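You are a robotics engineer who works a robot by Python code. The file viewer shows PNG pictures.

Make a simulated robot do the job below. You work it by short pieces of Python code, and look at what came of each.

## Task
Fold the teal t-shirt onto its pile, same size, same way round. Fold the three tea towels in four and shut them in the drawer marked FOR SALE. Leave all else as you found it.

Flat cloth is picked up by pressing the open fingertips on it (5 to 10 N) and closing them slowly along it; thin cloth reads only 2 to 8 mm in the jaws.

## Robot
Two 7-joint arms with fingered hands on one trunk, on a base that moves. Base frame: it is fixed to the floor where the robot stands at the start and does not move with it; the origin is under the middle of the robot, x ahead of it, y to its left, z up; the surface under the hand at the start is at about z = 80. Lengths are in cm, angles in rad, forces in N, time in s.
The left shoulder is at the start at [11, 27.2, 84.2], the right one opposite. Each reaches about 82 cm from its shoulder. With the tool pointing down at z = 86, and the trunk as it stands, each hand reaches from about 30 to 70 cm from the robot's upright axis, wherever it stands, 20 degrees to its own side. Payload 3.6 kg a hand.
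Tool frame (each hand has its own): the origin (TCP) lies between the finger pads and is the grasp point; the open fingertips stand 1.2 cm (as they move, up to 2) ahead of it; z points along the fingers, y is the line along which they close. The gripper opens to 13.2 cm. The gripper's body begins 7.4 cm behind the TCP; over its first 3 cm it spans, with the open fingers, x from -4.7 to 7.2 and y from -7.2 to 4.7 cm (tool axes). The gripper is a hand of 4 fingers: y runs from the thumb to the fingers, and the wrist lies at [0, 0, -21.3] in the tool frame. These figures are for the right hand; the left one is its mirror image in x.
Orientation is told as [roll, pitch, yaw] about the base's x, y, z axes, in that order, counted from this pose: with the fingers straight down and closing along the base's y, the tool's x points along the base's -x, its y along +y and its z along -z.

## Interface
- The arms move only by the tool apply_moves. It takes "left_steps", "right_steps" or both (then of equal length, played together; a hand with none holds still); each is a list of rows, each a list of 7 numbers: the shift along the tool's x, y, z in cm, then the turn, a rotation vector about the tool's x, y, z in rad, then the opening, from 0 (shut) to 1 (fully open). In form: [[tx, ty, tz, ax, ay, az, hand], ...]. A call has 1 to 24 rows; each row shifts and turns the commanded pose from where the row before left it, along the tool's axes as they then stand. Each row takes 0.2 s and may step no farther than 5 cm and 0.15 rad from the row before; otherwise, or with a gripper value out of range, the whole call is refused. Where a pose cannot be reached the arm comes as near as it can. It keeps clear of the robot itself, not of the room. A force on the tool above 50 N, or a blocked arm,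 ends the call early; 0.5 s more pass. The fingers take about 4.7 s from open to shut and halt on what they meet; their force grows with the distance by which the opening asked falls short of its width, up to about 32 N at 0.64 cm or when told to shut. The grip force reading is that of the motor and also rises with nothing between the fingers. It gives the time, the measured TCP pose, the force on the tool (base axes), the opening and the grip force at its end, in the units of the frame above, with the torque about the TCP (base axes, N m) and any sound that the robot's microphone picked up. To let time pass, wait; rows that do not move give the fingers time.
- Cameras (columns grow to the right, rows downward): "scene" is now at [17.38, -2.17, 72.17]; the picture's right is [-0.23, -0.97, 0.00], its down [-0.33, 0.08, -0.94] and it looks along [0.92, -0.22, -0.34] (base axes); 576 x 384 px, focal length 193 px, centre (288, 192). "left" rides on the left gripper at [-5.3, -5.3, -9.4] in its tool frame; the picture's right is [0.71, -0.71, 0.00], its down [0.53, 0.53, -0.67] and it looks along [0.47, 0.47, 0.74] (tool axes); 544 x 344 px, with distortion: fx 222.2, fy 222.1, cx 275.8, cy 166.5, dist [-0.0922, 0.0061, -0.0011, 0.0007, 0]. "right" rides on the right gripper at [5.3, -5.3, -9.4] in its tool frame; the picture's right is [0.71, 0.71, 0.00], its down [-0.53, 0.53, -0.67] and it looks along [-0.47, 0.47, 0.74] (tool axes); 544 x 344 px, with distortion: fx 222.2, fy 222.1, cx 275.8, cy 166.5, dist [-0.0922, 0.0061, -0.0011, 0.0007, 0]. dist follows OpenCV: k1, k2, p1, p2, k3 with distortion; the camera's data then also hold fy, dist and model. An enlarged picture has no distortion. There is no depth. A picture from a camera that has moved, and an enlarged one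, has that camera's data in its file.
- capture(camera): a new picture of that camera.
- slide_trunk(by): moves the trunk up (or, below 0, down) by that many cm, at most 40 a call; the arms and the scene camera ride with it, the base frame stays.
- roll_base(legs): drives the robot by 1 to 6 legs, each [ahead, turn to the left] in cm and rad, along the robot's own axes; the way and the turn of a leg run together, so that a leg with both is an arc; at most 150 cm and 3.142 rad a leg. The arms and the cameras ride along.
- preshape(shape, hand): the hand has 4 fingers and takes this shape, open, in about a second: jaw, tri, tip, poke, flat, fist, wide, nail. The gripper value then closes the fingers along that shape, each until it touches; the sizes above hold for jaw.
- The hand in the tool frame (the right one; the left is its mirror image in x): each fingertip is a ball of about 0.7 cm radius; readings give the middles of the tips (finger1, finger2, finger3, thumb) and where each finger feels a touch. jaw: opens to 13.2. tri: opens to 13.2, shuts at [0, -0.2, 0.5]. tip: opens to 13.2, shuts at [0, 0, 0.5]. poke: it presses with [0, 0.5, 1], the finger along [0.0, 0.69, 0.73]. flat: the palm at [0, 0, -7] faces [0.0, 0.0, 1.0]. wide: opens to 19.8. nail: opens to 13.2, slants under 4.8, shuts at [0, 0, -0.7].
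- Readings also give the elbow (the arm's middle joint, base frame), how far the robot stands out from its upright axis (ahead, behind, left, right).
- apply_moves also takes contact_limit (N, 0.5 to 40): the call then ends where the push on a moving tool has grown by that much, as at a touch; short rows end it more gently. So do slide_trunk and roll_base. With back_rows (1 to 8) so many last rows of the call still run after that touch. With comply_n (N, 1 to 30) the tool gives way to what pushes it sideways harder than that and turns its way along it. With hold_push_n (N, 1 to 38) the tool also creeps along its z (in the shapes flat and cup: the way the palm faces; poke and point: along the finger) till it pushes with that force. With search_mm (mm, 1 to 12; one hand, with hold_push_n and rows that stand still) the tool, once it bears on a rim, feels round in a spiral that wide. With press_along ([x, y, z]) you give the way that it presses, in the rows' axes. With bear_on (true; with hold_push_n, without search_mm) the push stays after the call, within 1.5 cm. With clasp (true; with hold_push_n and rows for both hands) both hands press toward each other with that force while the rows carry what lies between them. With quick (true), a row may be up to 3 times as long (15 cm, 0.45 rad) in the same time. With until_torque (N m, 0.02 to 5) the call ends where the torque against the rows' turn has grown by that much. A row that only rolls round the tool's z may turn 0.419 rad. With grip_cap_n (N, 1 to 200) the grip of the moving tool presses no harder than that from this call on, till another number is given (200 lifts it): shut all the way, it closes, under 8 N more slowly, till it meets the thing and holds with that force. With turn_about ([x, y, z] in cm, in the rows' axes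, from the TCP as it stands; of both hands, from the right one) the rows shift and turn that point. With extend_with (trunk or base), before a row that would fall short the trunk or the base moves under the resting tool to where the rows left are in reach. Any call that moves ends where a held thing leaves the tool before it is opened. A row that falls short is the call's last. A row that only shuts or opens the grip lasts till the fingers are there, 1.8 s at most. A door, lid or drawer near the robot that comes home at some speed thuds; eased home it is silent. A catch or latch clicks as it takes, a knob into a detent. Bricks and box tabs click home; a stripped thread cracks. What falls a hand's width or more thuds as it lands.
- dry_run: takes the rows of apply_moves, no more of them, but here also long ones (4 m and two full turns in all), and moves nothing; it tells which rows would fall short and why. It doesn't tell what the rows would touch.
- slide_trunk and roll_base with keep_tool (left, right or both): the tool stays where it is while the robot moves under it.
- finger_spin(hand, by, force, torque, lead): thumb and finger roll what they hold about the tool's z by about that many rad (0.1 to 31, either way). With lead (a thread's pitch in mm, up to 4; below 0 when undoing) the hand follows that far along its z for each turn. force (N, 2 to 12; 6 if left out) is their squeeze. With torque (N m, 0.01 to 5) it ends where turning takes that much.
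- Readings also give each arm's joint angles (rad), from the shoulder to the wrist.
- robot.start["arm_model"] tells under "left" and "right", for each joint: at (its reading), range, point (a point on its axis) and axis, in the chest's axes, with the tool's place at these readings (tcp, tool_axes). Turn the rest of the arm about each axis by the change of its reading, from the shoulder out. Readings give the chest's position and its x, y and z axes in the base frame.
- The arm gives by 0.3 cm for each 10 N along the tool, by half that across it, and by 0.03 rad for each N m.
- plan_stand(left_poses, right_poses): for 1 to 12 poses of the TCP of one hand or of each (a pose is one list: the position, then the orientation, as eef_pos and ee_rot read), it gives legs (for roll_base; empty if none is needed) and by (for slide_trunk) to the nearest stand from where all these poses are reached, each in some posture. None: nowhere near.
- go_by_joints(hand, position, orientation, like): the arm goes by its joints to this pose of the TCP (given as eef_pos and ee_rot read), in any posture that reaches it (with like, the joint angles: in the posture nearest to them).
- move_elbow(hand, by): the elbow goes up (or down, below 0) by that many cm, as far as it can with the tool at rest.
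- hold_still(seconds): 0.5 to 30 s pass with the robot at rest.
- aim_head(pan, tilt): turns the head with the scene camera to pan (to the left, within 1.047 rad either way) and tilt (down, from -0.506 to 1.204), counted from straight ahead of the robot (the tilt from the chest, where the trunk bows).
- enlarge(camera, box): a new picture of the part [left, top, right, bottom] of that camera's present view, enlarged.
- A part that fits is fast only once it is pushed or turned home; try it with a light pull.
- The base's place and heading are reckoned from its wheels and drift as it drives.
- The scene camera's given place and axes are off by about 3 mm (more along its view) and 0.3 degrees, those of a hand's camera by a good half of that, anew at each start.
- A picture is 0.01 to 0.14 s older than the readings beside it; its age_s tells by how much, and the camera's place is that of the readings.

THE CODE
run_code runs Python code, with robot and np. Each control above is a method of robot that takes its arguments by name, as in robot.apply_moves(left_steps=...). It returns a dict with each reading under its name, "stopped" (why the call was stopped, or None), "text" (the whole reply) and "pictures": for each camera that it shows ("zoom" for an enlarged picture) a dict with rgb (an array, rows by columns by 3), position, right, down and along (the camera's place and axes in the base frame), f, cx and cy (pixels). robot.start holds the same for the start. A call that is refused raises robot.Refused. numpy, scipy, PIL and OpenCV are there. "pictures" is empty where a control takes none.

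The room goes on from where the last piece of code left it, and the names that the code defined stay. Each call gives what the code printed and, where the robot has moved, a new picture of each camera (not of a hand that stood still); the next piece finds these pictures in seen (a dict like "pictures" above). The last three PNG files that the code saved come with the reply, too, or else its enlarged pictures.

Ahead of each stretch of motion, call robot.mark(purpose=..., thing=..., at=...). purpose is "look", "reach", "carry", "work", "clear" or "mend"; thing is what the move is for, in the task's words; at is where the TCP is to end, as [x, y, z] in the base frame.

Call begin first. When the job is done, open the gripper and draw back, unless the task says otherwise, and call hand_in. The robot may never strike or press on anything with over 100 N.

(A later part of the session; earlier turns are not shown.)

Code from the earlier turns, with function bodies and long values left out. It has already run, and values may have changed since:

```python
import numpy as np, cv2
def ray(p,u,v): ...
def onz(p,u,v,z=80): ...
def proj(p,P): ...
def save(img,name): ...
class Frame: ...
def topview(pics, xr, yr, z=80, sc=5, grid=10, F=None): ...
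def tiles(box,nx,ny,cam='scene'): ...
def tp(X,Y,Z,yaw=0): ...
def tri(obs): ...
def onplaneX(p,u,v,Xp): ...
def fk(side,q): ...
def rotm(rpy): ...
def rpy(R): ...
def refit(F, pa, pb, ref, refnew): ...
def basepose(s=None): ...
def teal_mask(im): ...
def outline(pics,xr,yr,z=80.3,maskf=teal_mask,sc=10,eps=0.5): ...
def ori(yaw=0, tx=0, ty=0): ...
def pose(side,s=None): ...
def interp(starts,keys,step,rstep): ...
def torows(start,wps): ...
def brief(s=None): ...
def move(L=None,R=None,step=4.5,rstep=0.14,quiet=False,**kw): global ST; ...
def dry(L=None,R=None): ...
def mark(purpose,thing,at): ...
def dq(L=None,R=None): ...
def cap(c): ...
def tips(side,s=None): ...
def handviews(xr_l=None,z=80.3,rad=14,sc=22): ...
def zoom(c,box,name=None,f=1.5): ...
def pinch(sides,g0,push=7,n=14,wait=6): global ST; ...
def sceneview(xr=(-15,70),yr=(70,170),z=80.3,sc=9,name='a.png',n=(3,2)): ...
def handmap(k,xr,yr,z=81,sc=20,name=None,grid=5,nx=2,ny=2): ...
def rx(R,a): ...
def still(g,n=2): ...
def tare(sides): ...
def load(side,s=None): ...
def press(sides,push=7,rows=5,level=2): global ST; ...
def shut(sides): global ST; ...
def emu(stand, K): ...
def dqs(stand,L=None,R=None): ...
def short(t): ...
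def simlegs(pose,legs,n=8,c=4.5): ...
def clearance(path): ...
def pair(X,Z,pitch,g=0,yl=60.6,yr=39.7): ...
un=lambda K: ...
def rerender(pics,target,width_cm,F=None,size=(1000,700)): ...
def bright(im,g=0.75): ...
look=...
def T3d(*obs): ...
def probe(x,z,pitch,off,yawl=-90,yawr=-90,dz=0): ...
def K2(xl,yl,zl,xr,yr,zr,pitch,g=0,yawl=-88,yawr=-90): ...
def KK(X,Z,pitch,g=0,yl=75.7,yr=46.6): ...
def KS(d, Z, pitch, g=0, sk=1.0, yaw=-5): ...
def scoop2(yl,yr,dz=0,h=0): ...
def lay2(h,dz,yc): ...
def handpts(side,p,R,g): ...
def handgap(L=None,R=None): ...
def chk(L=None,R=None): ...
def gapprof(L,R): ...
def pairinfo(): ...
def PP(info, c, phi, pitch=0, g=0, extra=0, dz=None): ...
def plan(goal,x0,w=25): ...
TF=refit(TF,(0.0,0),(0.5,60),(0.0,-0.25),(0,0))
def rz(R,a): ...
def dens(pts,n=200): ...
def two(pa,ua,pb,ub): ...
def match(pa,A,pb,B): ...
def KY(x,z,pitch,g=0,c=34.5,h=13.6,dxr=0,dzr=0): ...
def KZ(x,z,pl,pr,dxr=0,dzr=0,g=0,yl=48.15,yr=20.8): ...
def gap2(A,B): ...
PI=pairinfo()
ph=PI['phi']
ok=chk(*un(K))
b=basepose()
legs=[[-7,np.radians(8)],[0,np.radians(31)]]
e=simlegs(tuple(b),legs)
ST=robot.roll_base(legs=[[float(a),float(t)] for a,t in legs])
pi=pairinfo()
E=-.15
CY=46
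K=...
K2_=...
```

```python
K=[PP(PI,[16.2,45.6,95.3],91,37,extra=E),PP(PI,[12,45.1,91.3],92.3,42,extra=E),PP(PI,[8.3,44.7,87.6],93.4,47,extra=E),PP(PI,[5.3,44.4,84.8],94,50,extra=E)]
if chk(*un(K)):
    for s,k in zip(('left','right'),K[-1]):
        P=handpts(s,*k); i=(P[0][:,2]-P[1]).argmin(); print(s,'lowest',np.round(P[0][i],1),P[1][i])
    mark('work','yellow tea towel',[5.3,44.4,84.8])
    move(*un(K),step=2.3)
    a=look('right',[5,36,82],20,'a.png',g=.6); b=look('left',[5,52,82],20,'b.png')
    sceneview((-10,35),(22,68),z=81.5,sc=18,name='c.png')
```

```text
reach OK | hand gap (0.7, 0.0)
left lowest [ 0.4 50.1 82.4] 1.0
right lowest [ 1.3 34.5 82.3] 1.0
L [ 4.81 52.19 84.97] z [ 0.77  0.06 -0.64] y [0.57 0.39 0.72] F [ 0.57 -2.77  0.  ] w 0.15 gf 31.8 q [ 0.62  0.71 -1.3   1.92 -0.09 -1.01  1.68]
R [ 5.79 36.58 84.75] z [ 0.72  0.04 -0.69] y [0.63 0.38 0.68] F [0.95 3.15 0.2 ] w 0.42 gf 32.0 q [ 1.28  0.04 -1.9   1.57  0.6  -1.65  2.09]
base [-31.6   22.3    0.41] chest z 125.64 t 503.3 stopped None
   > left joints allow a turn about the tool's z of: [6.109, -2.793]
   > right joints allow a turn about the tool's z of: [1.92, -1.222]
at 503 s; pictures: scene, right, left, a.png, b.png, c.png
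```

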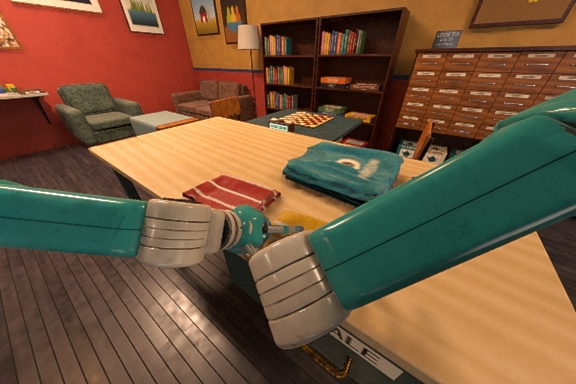

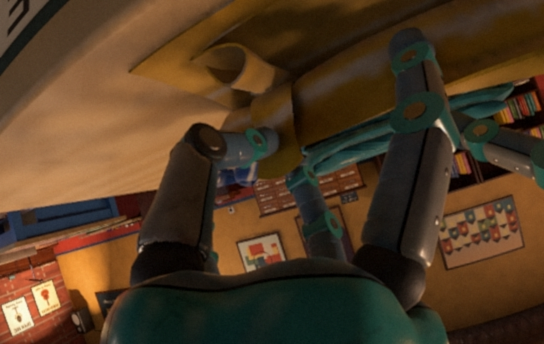

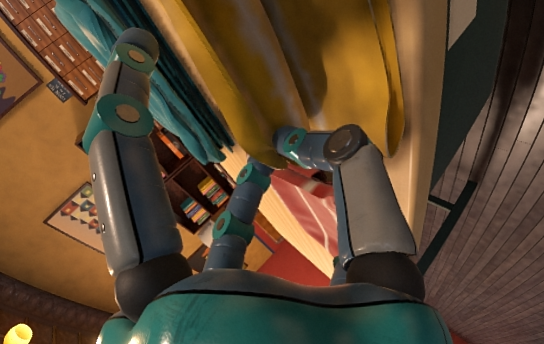

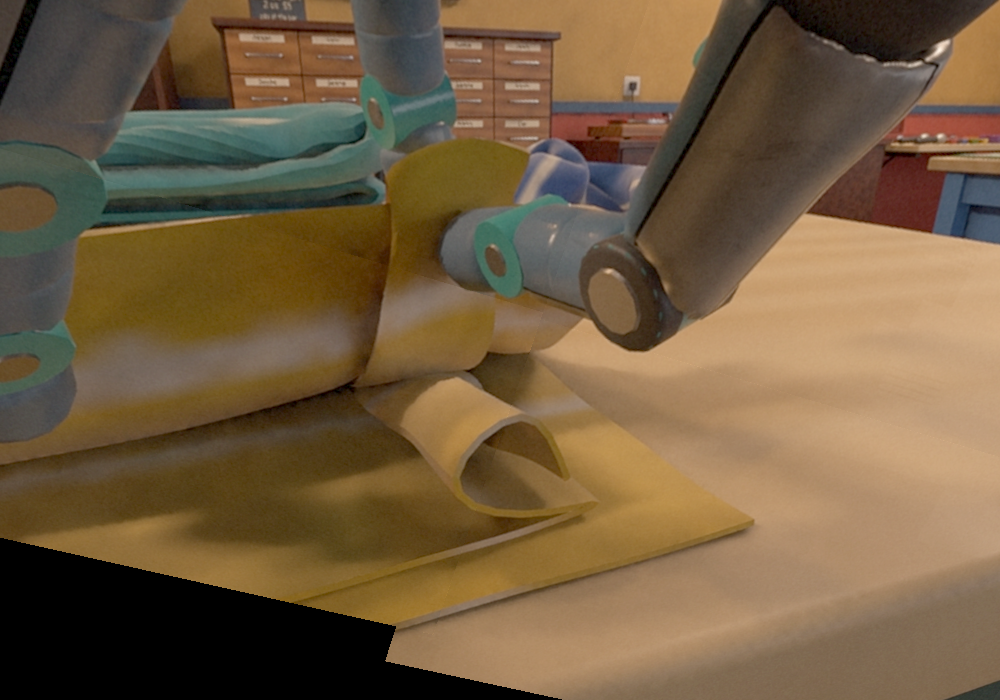

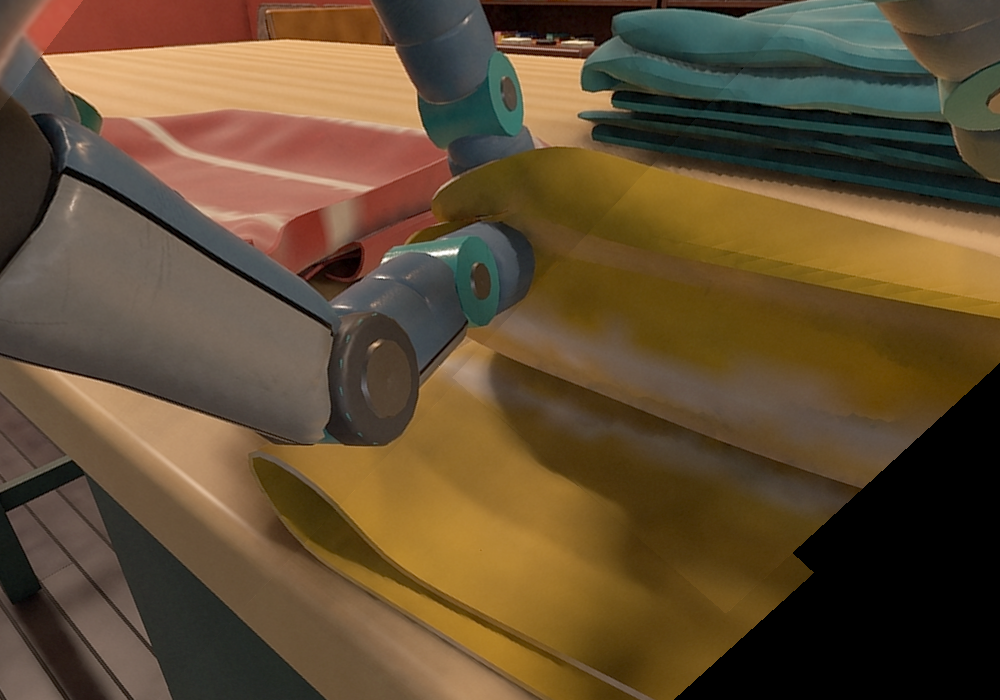

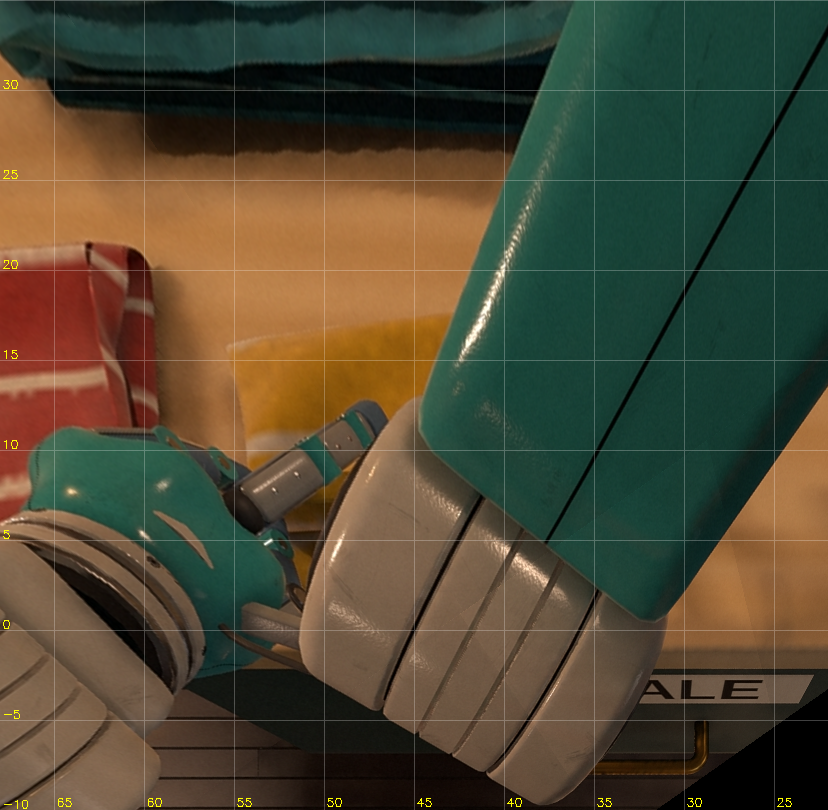

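```python
K1=PP(PI,[4.1,44.3,84.3],94,50,extra=E)
K0=PP(PI,[3.7,44.3,84.4],94,50,g=.18,extra=.1)
K=[PP(PI,[0,44,84.4],94,50,g=.18,extra=.6),PP(PI,[-3.5,43.7,85.5],94,48,g=.2,extra=2),PP(PI,[-4,43,94],94,30,g=.25,extra=7)]
if chk(*un([K1,K0]+K)):
    move(*un([K1]),step=1.2,quiet=True)
    mark('clear','yellow tea towel',[-4,43,94])
    move(*un([K0,K0]),quiet=True)
    move(*un(K),step=2.6)
    v=look('scene',[9,44,82],42,'a.png',size=(1000,800))
    a=look('right',[9,42,82],34,'b.png',g=.6); b=look('left',[9,46,82],34,'c.png')
```

```text
reach OK | hand gap (0.8, 0.0)
L [-5.06 57.93 94.24] z [ 0.5   0.04 -0.87] y [0.79 0.4  0.47] F [-0.04  0.28  0.4 ] w 3.23 gf 0.1 q [ 0.81  1.13 -1.23  2.36  0.6  -1.21  1.53]
R [-3.04 28.06 93.88] z [ 0.45  0.02 -0.89] y [0.82 0.4  0.42] F [ 0.56  0.09 -0.1 ] w 3.19 gf 0.1 q [ 1.42  0.28 -1.71  2.2   0.94 -1.73  2.27]
base [-31.6   22.3    0.41] chest z 125.77 t 507.5 stopped None
   > left joints allow a turn about the tool's z of: [5.585, -2.967]
   > right joints allow a turn about the tool's z of: [0.873, -2.793]
at 508 s; pictures: scene, right, left, a.png, b.png, c.png
```

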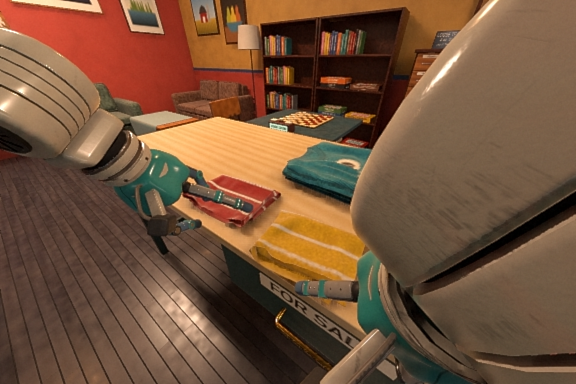

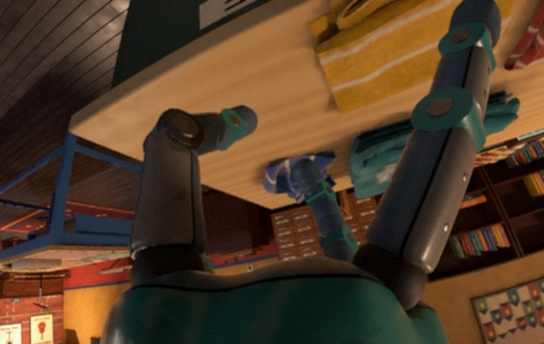

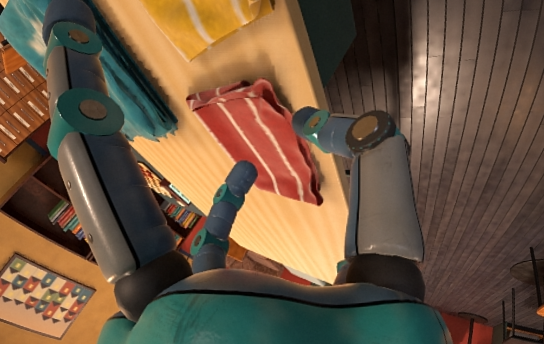

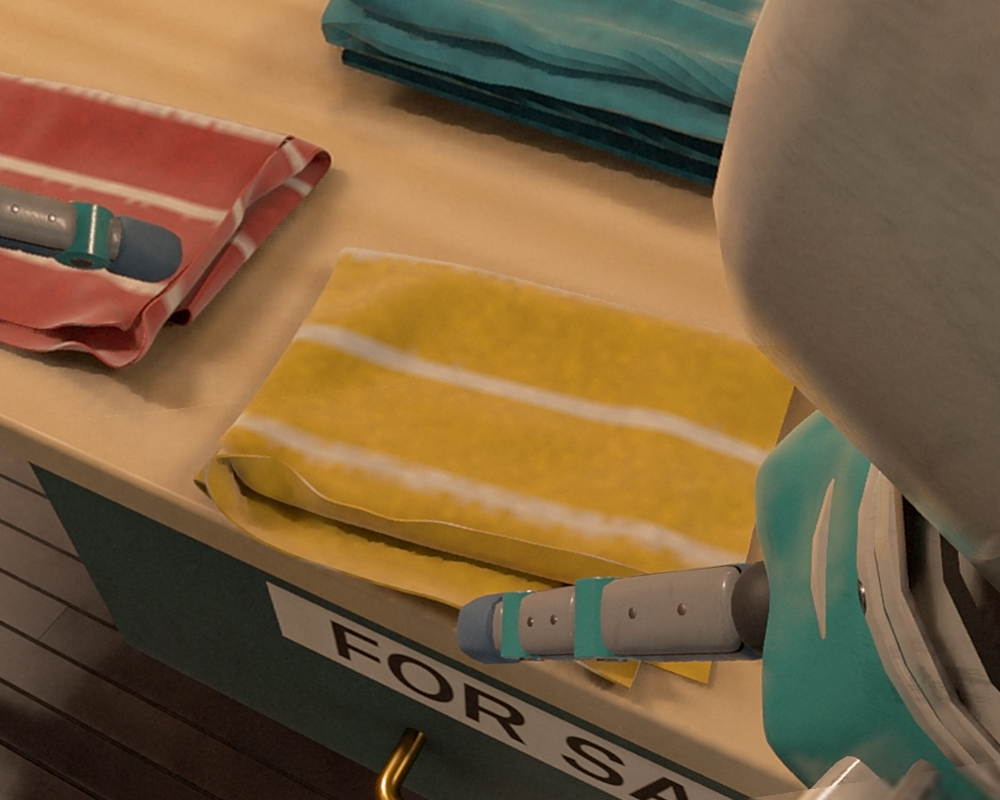

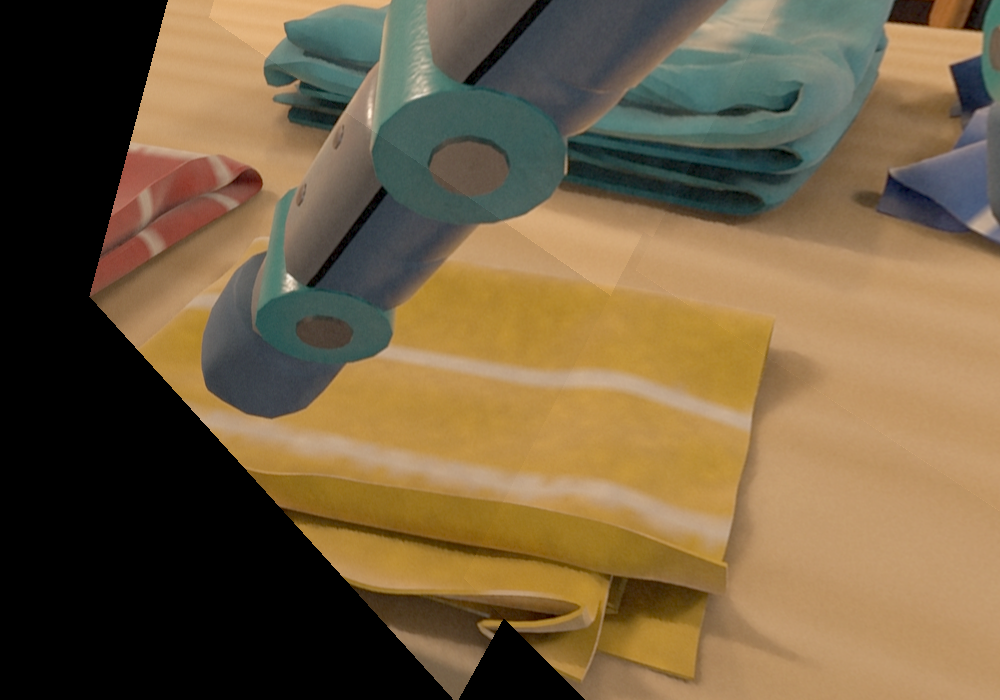

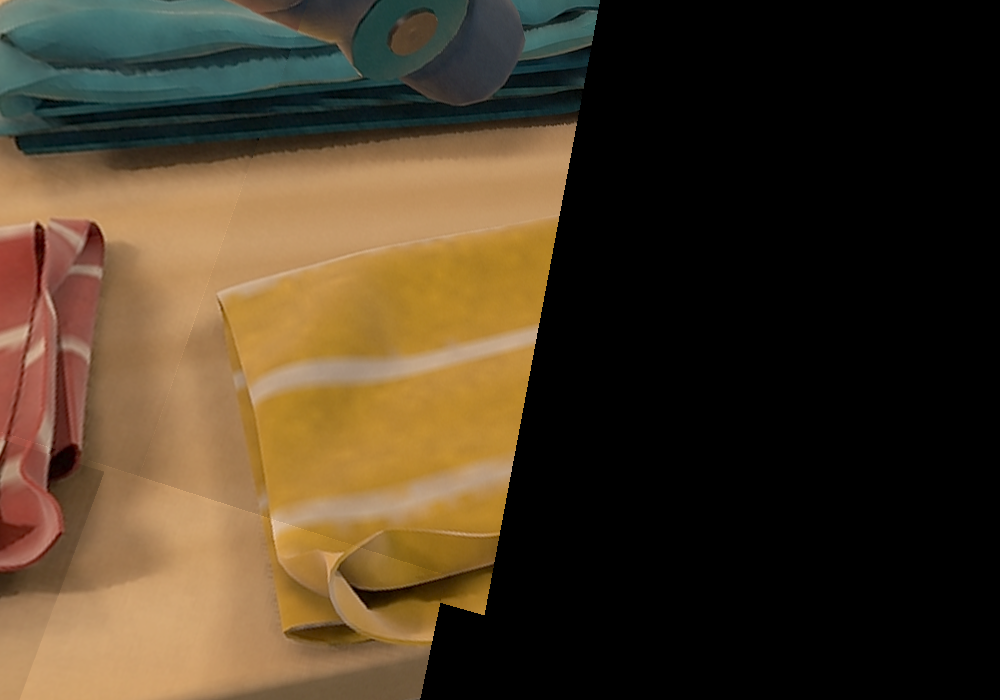

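```python
b=basepose(); legs=[[0,np.radians(-24)],[5.5,0]]; e=simlegs(tuple(b),legs); print(e[-1],clearance(e))
S=(e[-1][0],e[-1][1],np.degrees(e[-1][2]))
Lk=emu(S,[([16,42,100],ori(-90,25),.31)]); Rk=emu(S,[([10,4,97],ori(-90,28),.31),([16,2,100],ori(-90,25),.31)]); Lk=emu(S,[([14,39,97],ori(-88,28),.31)])+Lk
if chk(Lk,Rk):
    mark('reach','blue tea towel',[16,42,100])
    move(Lk,Rk,quiet=True)
    ST=robot.roll_base(legs=[[float(a),float(t)] for a,t in legs]); brief()
    ST=robot.aim_head(pan=0.0,tilt=0.62)
    Bs=look('scene',[42,20,82],34,'a.png',size=(1100,900))
    sceneview((-8,70),(-8,62),z=80,sc=12,name='b.png')
```

```text
[-26.48  24.11  -0.  ] (np.float64(3.0), np.float64(26.5))
reach OK | hand gap (11.9, 0.0)
L [ 15.93  41.62 100.04] z [ 0.43  0.   -0.9 ] y [0.9  0.01 0.43] F [-0.1  0.2  0.4] w 3.99 gf 0.0 q [ 1.07  0.9  -1.17  2.23  0.87 -1.56  1.51]
R [ 16.06   1.69 100.02] z [ 0.43  0.   -0.9 ] y [0.9  0.   0.43] F [ 0.38 -0.16  0.2 ] w 3.95 gf 0.1 q [ 1.56  1.1  -1.79  2.27  0.94 -1.1   1.7 ]
base [-25.83  23.93  -0.  ] chest z 125.76 t 512.5 stopped None
at 514 s; pictures: scene, right, left, a.png, b.png
```

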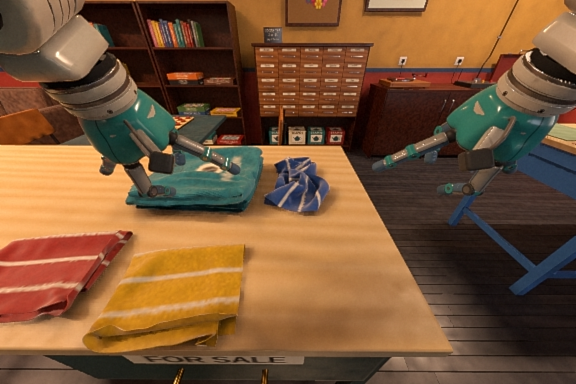

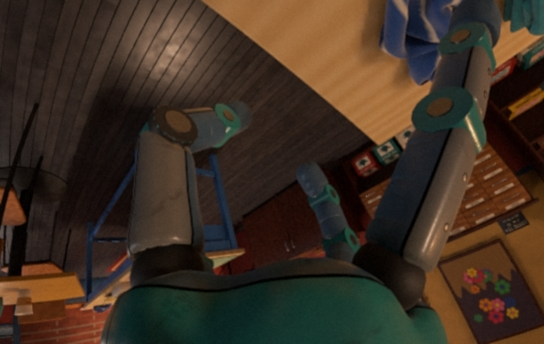

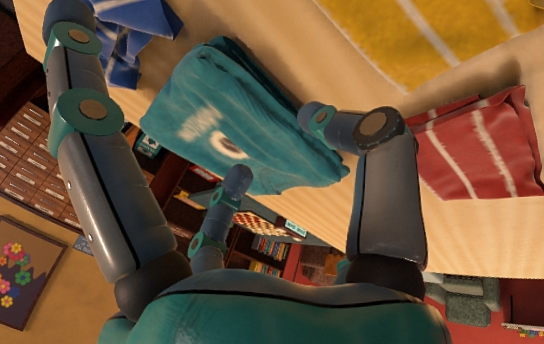

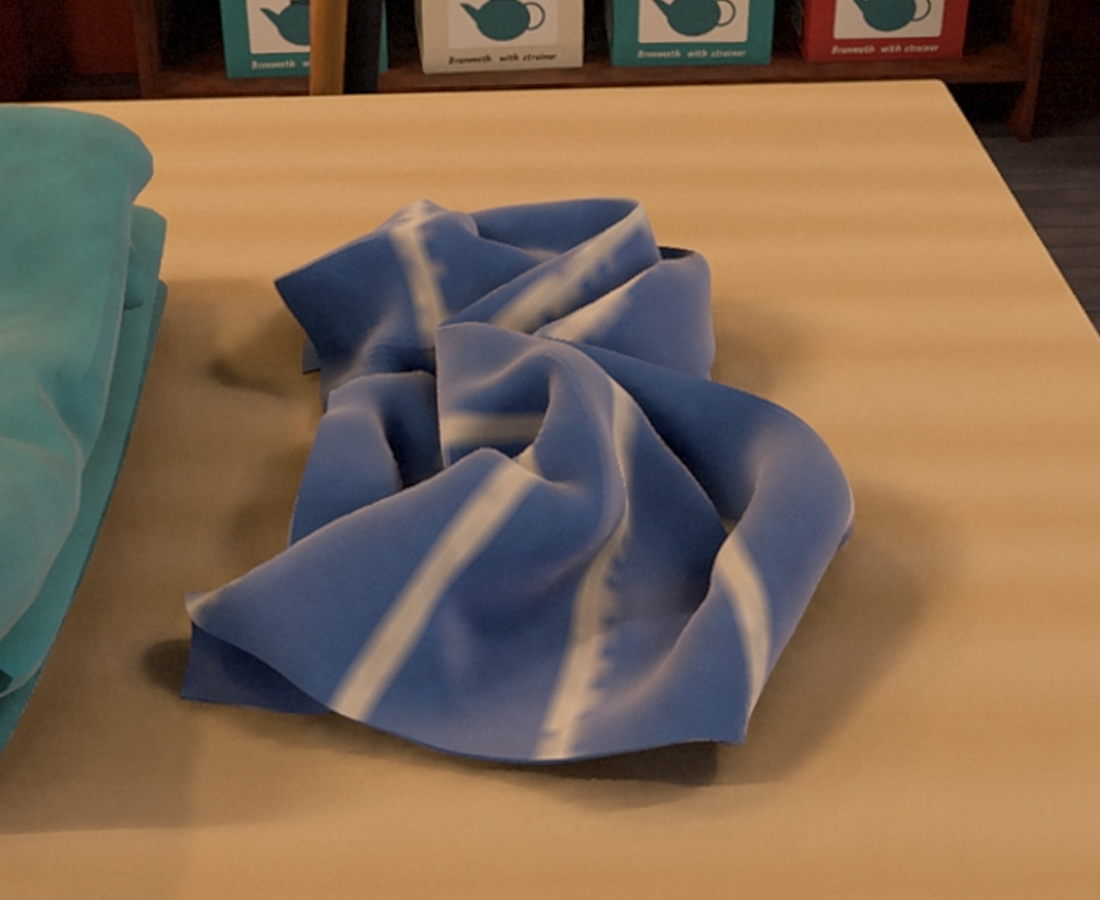

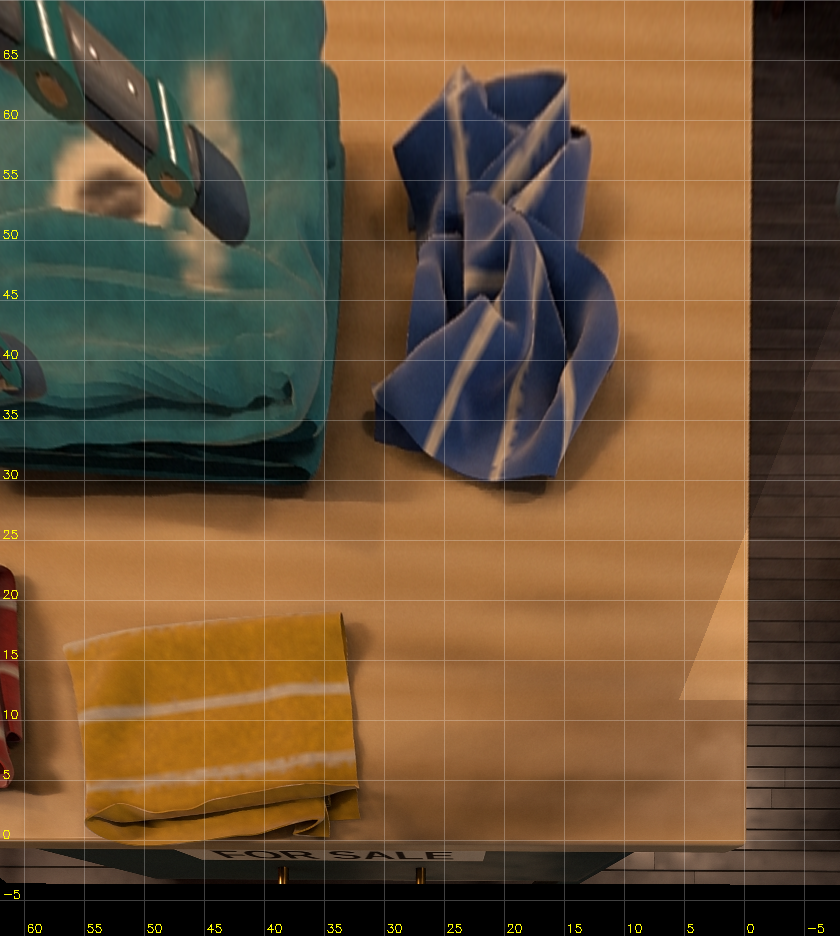

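```python
Bl=look('left',[38,26,82],26,'a.png',size=(1100,900)); Br=look('right',[38,16,82],30,'b.png',size=(1100,900),g=.55)
Bs2=look('scene',[33,23,82],20,'c.png',size=(1100,700),g=.6)
```

```text
at 514 s; pictures: a.png, b.png, c.png
```

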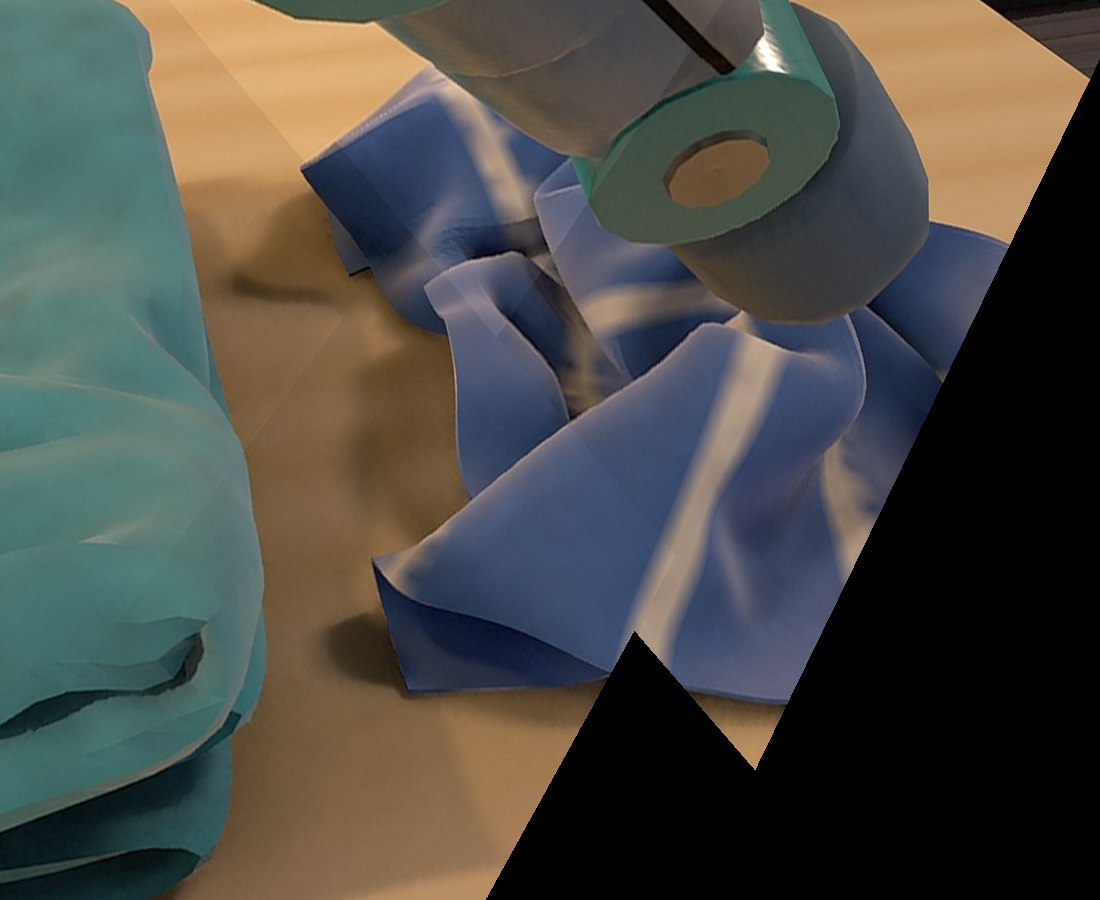

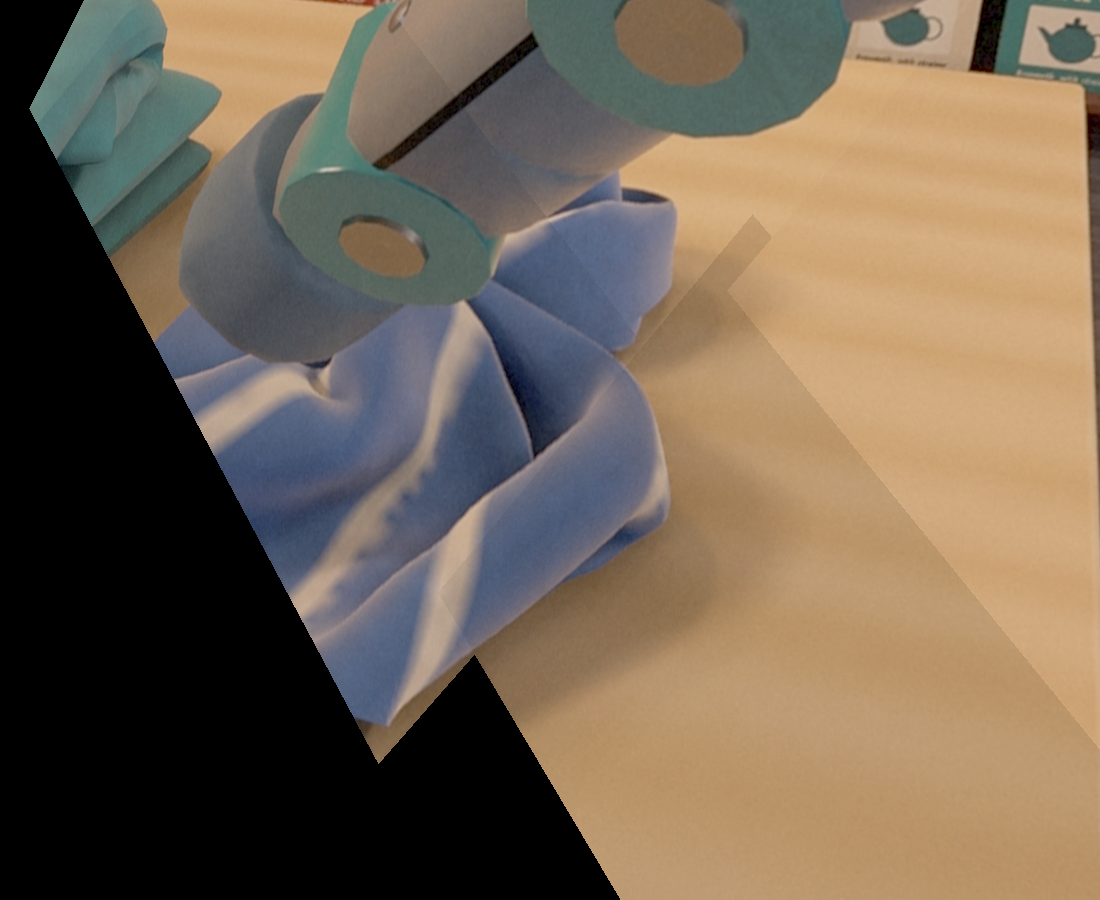

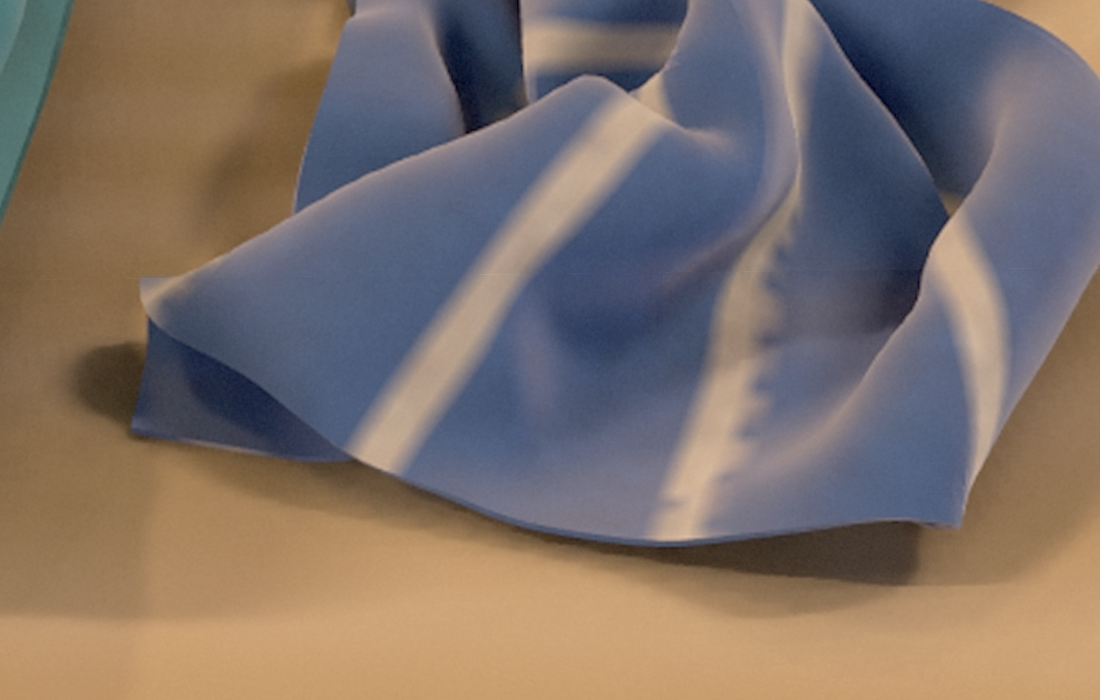

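```python
T3d((Bs2,962,527),(Br,388,724)); T3d((Bs2,133,430),(Bl,408,692)); T3d((Bs2,141,280),(Bl,373,558))
for z in (80.5,81,81.5): print(z,np.round(TF.t(onz(Bs2,780,533,z)),1),np.round(TF.t(onz(Bs2,675,542,z)),1))
RR=rx(ori(-90),.0)
R=[([24,12,94],ori(-90,12),.28),([30.5,19.7,87],ori(-90,2),.28)]
print(short(dq(None,R+[([31,19.7,81.3],RR,.28)])))
if chk(None,R):
    mark('reach','blue tea towel',[31,19.7,81.5])
    move(None,R)
    Br=look('right',[31,19.5,81],18,'a.png',g=.55); Bs2=look('scene',[31,20,83],24,'b.png',g=.6)
```

```text
[26.91 16.32 82.81] [0.1 0.1]
[33.32 30.78 79.96] [0.02 0.02]
[36.25 30.76 81.33] [0.02 0.02]
80.5 [29.6 19.  80.5] [29.4 20.9 80.5]
81 [29.  19.1 81. ] [28.8 20.9 81. ]
81.5 [28.5 19.2 81.5] [28.3 21.  81.5]
r:3:the arm is stretched:4.7
reach OK | hand gap (6.9, 0.84)
L [16.13 41.64 99.95] z [ 0.43  0.   -0.9 ] y [0.9  0.01 0.43] F [0.3 0.4 0.5] w 3.99 gf 0.0 q [ 1.06  0.9  -1.18  2.23  0.87 -1.56  1.51]
R [30.58 19.83 87.13] z [ 0.04 -0.   -1.  ] y [1.   0.   0.04] F [ 0.54 -0.27  0.  ] w 3.61 gf 0.1 q [ 1.37  0.02 -1.59  0.43  1.66 -1.19  0.67]
base [-25.84  23.94  -0.  ] chest z 125.76 t 516.4 stopped None
   > right joints allow a turn about the tool's z of: [2.269, -3.665]
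at 516 s; pictures: scene, right, a.png, b.png
```

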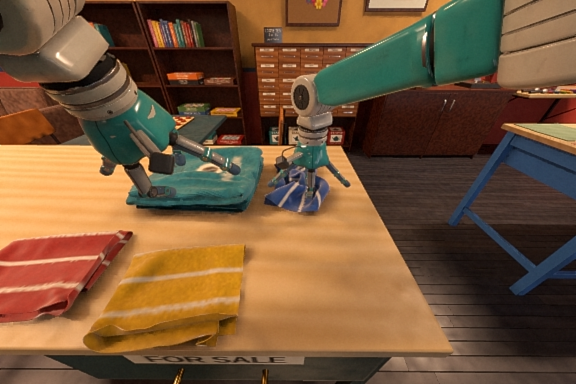

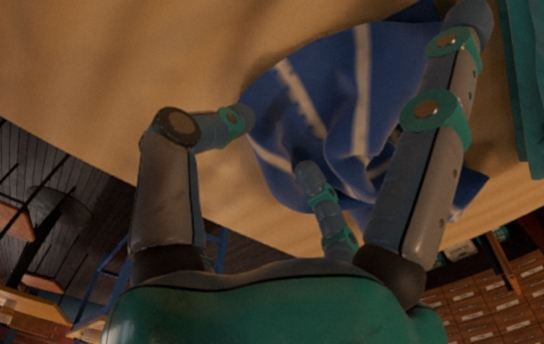

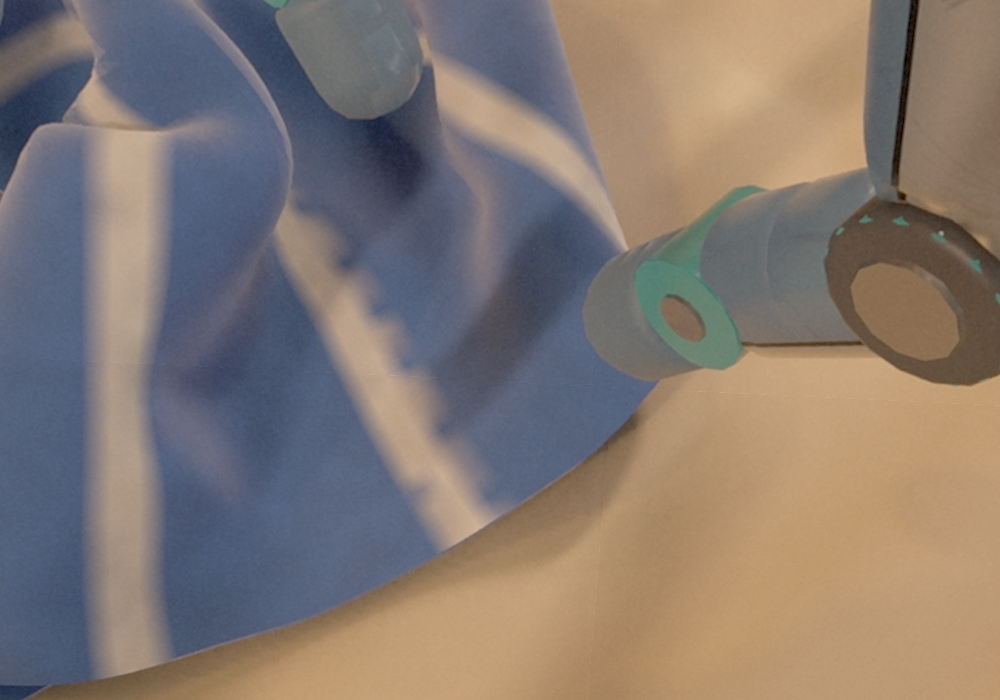

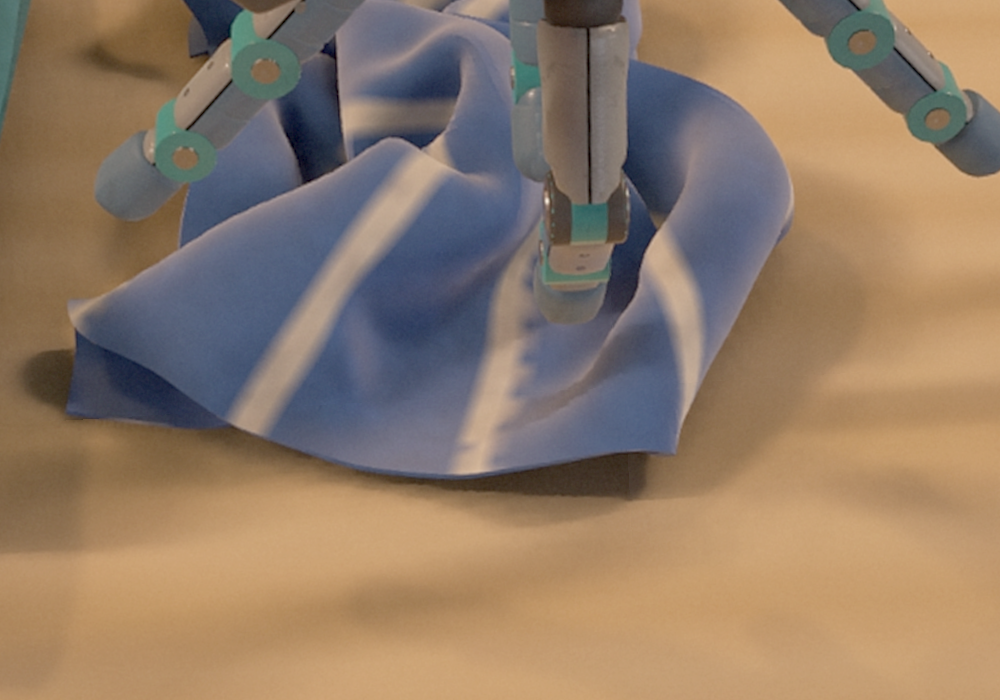

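```python
print('stripe3'); T3d((Br,468,533),(Bs2,472,476)); print('stripe2'); T3d((Br,133,670),(Bs2,250,430))
match(Br,[(300,622),(400,577),(540,490),(600,445),(655,385)],Bs2,[(270,436),(350,465),(420,474),(490,474),(560,462),(620,452),(676,454)])
print('in'); match(Br,[(420,440),(370,350),(320,270)],Bs2,[(472,476),(490,400),(505,340),(520,280),(535,230)])
print(np.round(tips('right'),1))
```

```text
stripe3
[29.09 21.46 80.52] [0.63 0.63]
stripe2
[30.31 26.67 81.71] [0.6 0.6]
(300, 622) [29.3 25.1 81.9] err 0.01 [291. 444.] range [29.2 25.1 82.1] [29.3 25.1 81.7]
(400, 577) [28.9 23.5 81.4] err 0.01 [360. 466.] range [28.9 23.5 81.5] [29.  23.5 81.2]
(540, 490) [28.5 20.9 81.3] err 0.00 [472. 474.] range [28.5 20.9 81.5] [28.6 20.9 81.1]
(600, 445) [28.4 19.7 81.5] err 0.01 [524. 468.] range [28.3 19.7 81.7] [28.4 19.6 81.4]
(655, 385) [28.5 18.2 81.6] err 0.02 [585. 458.] range [28.4 18.3 81.8] [28.5 18.2 81.4]
in
(420, 440) [31.7 21.1 78.2] err 0.44 [472. 476.] range [31.7 21.1 78.2] [31.4 21.2 78.9]
(370, 350) [34.6 20.2 77.1] err 0.01 [480. 441.] range [34.9 20.  76.5] [34.3 20.4 77.7]
(320, 270) [37.4 19.6 76.7] err 0.00 [493. 388.] range [37.7 19.4 76.1] [37.  19.7 77.2]
[[30.6 29.3 87.9]
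 [33.2 19.8 86.8]
 [30.5 10.2 88. ]
 [28.1 19.8 86.6]]
at 516 s; pictures: none, as the robot has not moved
```

```python
ST=robot.slide_trunk(by=-7,keep_tool='right'); brief()
RR=rx(ori(-90),-.02)
R=[([29.85,20.2,84],RR,.28),([29.85,20.2,81.8],RR,.28),([29.85,20.2,81.8],RR,.28)]
if chk(None,R+[([29.85,20.2,80.8],RR,.28)]):
    move(None,R,step=2.5,quiet=True)
    tare(['right']); press(['right'],rows=5,push=5,level=1)
    Br=look('right',[30,20,81],13,'a.png',g=.55); Bs2=look('scene',[30,20,82],20,'b.png',g=.6)
```

```text
L [16.15 41.62 93.03] z [ 0.43  0.   -0.9 ] y [0.9  0.01 0.43] F [0.24 0.32 0.2 ] w 3.99 gf 0.1 q [ 0.82  0.76 -0.87  2.23  0.74 -1.78  1.31]
R [30.59 19.8  87.18] z [ 0.04 -0.   -1.  ] y [1.   0.   0.04] F [ 0.6  -0.19 -0.1 ] w 3.61 gf 0.0 q [ 1.51  0.21 -1.58  0.77  1.69 -1.26  0.85]
base [-25.84  23.94  -0.  ] chest z 118.74 t 518.2 stopped None
reach OK | hand gap (6.2, 0.43)
 press right f 5.5 y 0.15 x 0.54 h 2.5 z 80.98
at 521 s; pictures: scene, right, left, a.png, b.png
```

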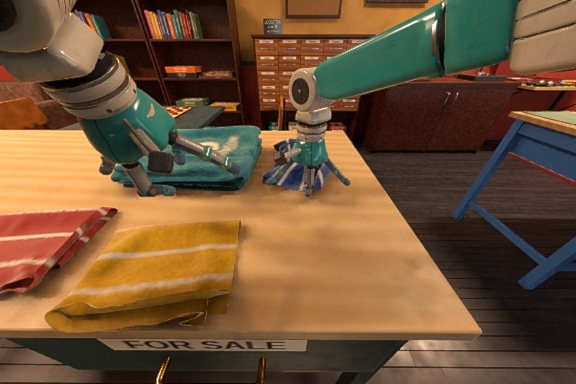

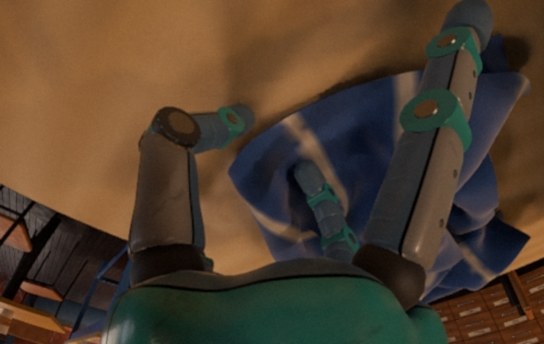

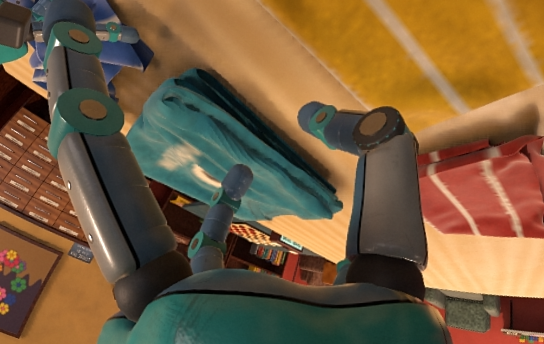

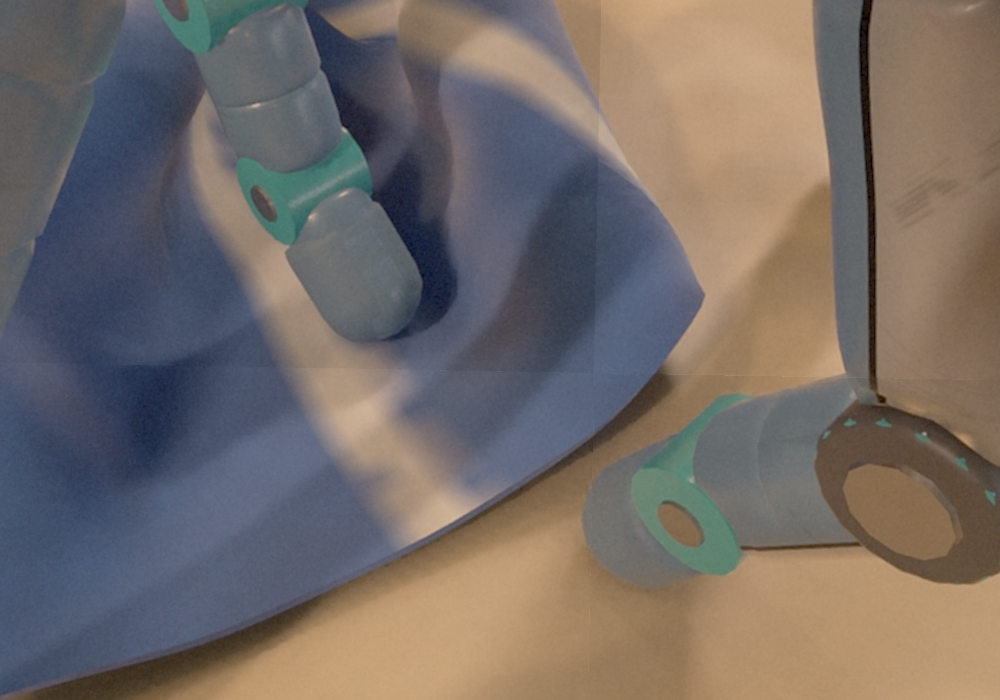

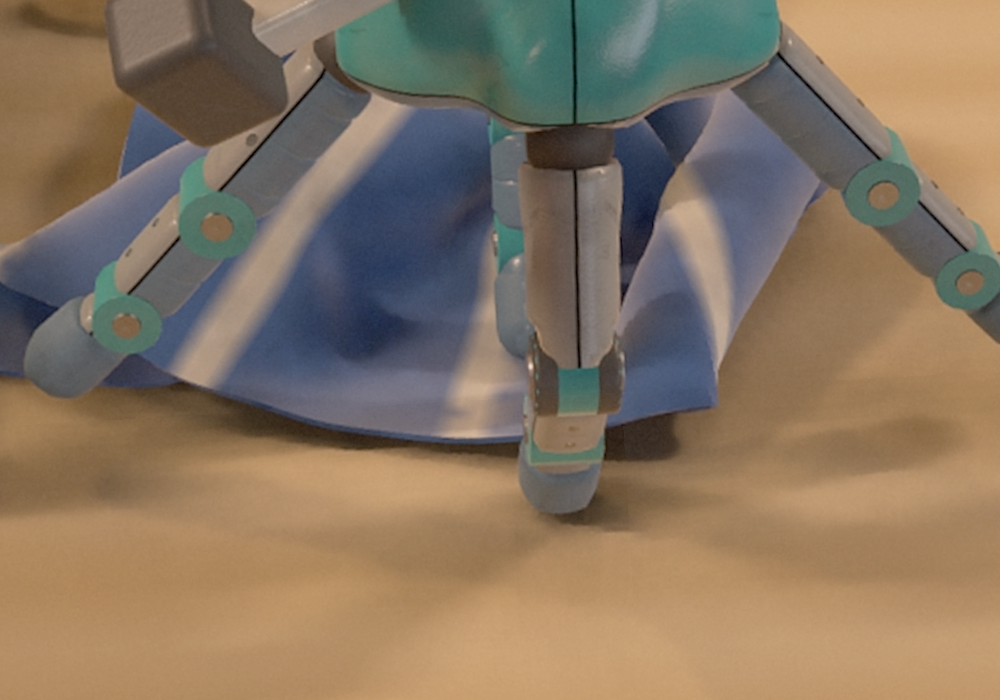

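```python
shut(['right'])
mark('work','blue tea towel',[27,19.5,90])
move(None,[([29.5,20,84],RR,0),([27,19.5,90],ori(-90,3),0)],step=2.6)
Br=look('right',[27,19.5,88],18,'a.png',g=.55); Bs2=look('scene',[29,20,85],26,'b.png',g=.6)
```

```text
L [16.1  41.64 93.01] z [ 0.43  0.   -0.9 ] y [0.9  0.01 0.43] F [0.1 0.3 0.6] w 3.99 gf 0.0 q [ 0.82  0.76 -0.87  2.23  0.74 -1.78  1.31]
R [29.87 20.28 81.02] z [ 0.02  0.   -1.  ] y [1.   0.   0.02] F [0.84 0.13 6.2 ] w 0.0 gf 31.9 q [ 1.4   0.07 -1.58  0.55  1.65 -1.21  0.74]
base [-25.84  23.94  -0.  ] chest z 118.74 t 523.2 stopped None
   > right joints allow a turn about the tool's z of: [2.269, -3.665]
right [[8.3, -0.01, -0.01], [-0.05, 0.52, 0.62], [-8.34, 0.0, 0.09], [0.02, -0.32, 0.47]]
L [16.15 41.63 93.  ] z [ 0.43  0.   -0.9 ] y [0.9  0.01 0.43] F [-0.12  0.34  0.5 ] w 3.99 gf 0.1 q [ 0.82  0.76 -0.87  2.23  0.74 -1.78  1.31]
R [26.89 19.34 89.66] z [ 0.04 -0.   -1.  ] y [ 1.   -0.01  0.04] F [ 0.98 -0.35 -0.2 ] w 0.0 gf 31.7 q [ 1.54  0.36 -1.57  1.14  1.63 -1.26  1.07]
base [-25.84  23.94  -0.  ] chest z 118.72 t 525.3 stopped None
   > right joints allow a turn about the tool's z of: [1.92, -4.014]
at 525 s; pictures: scene, right, a.png, b.png
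```

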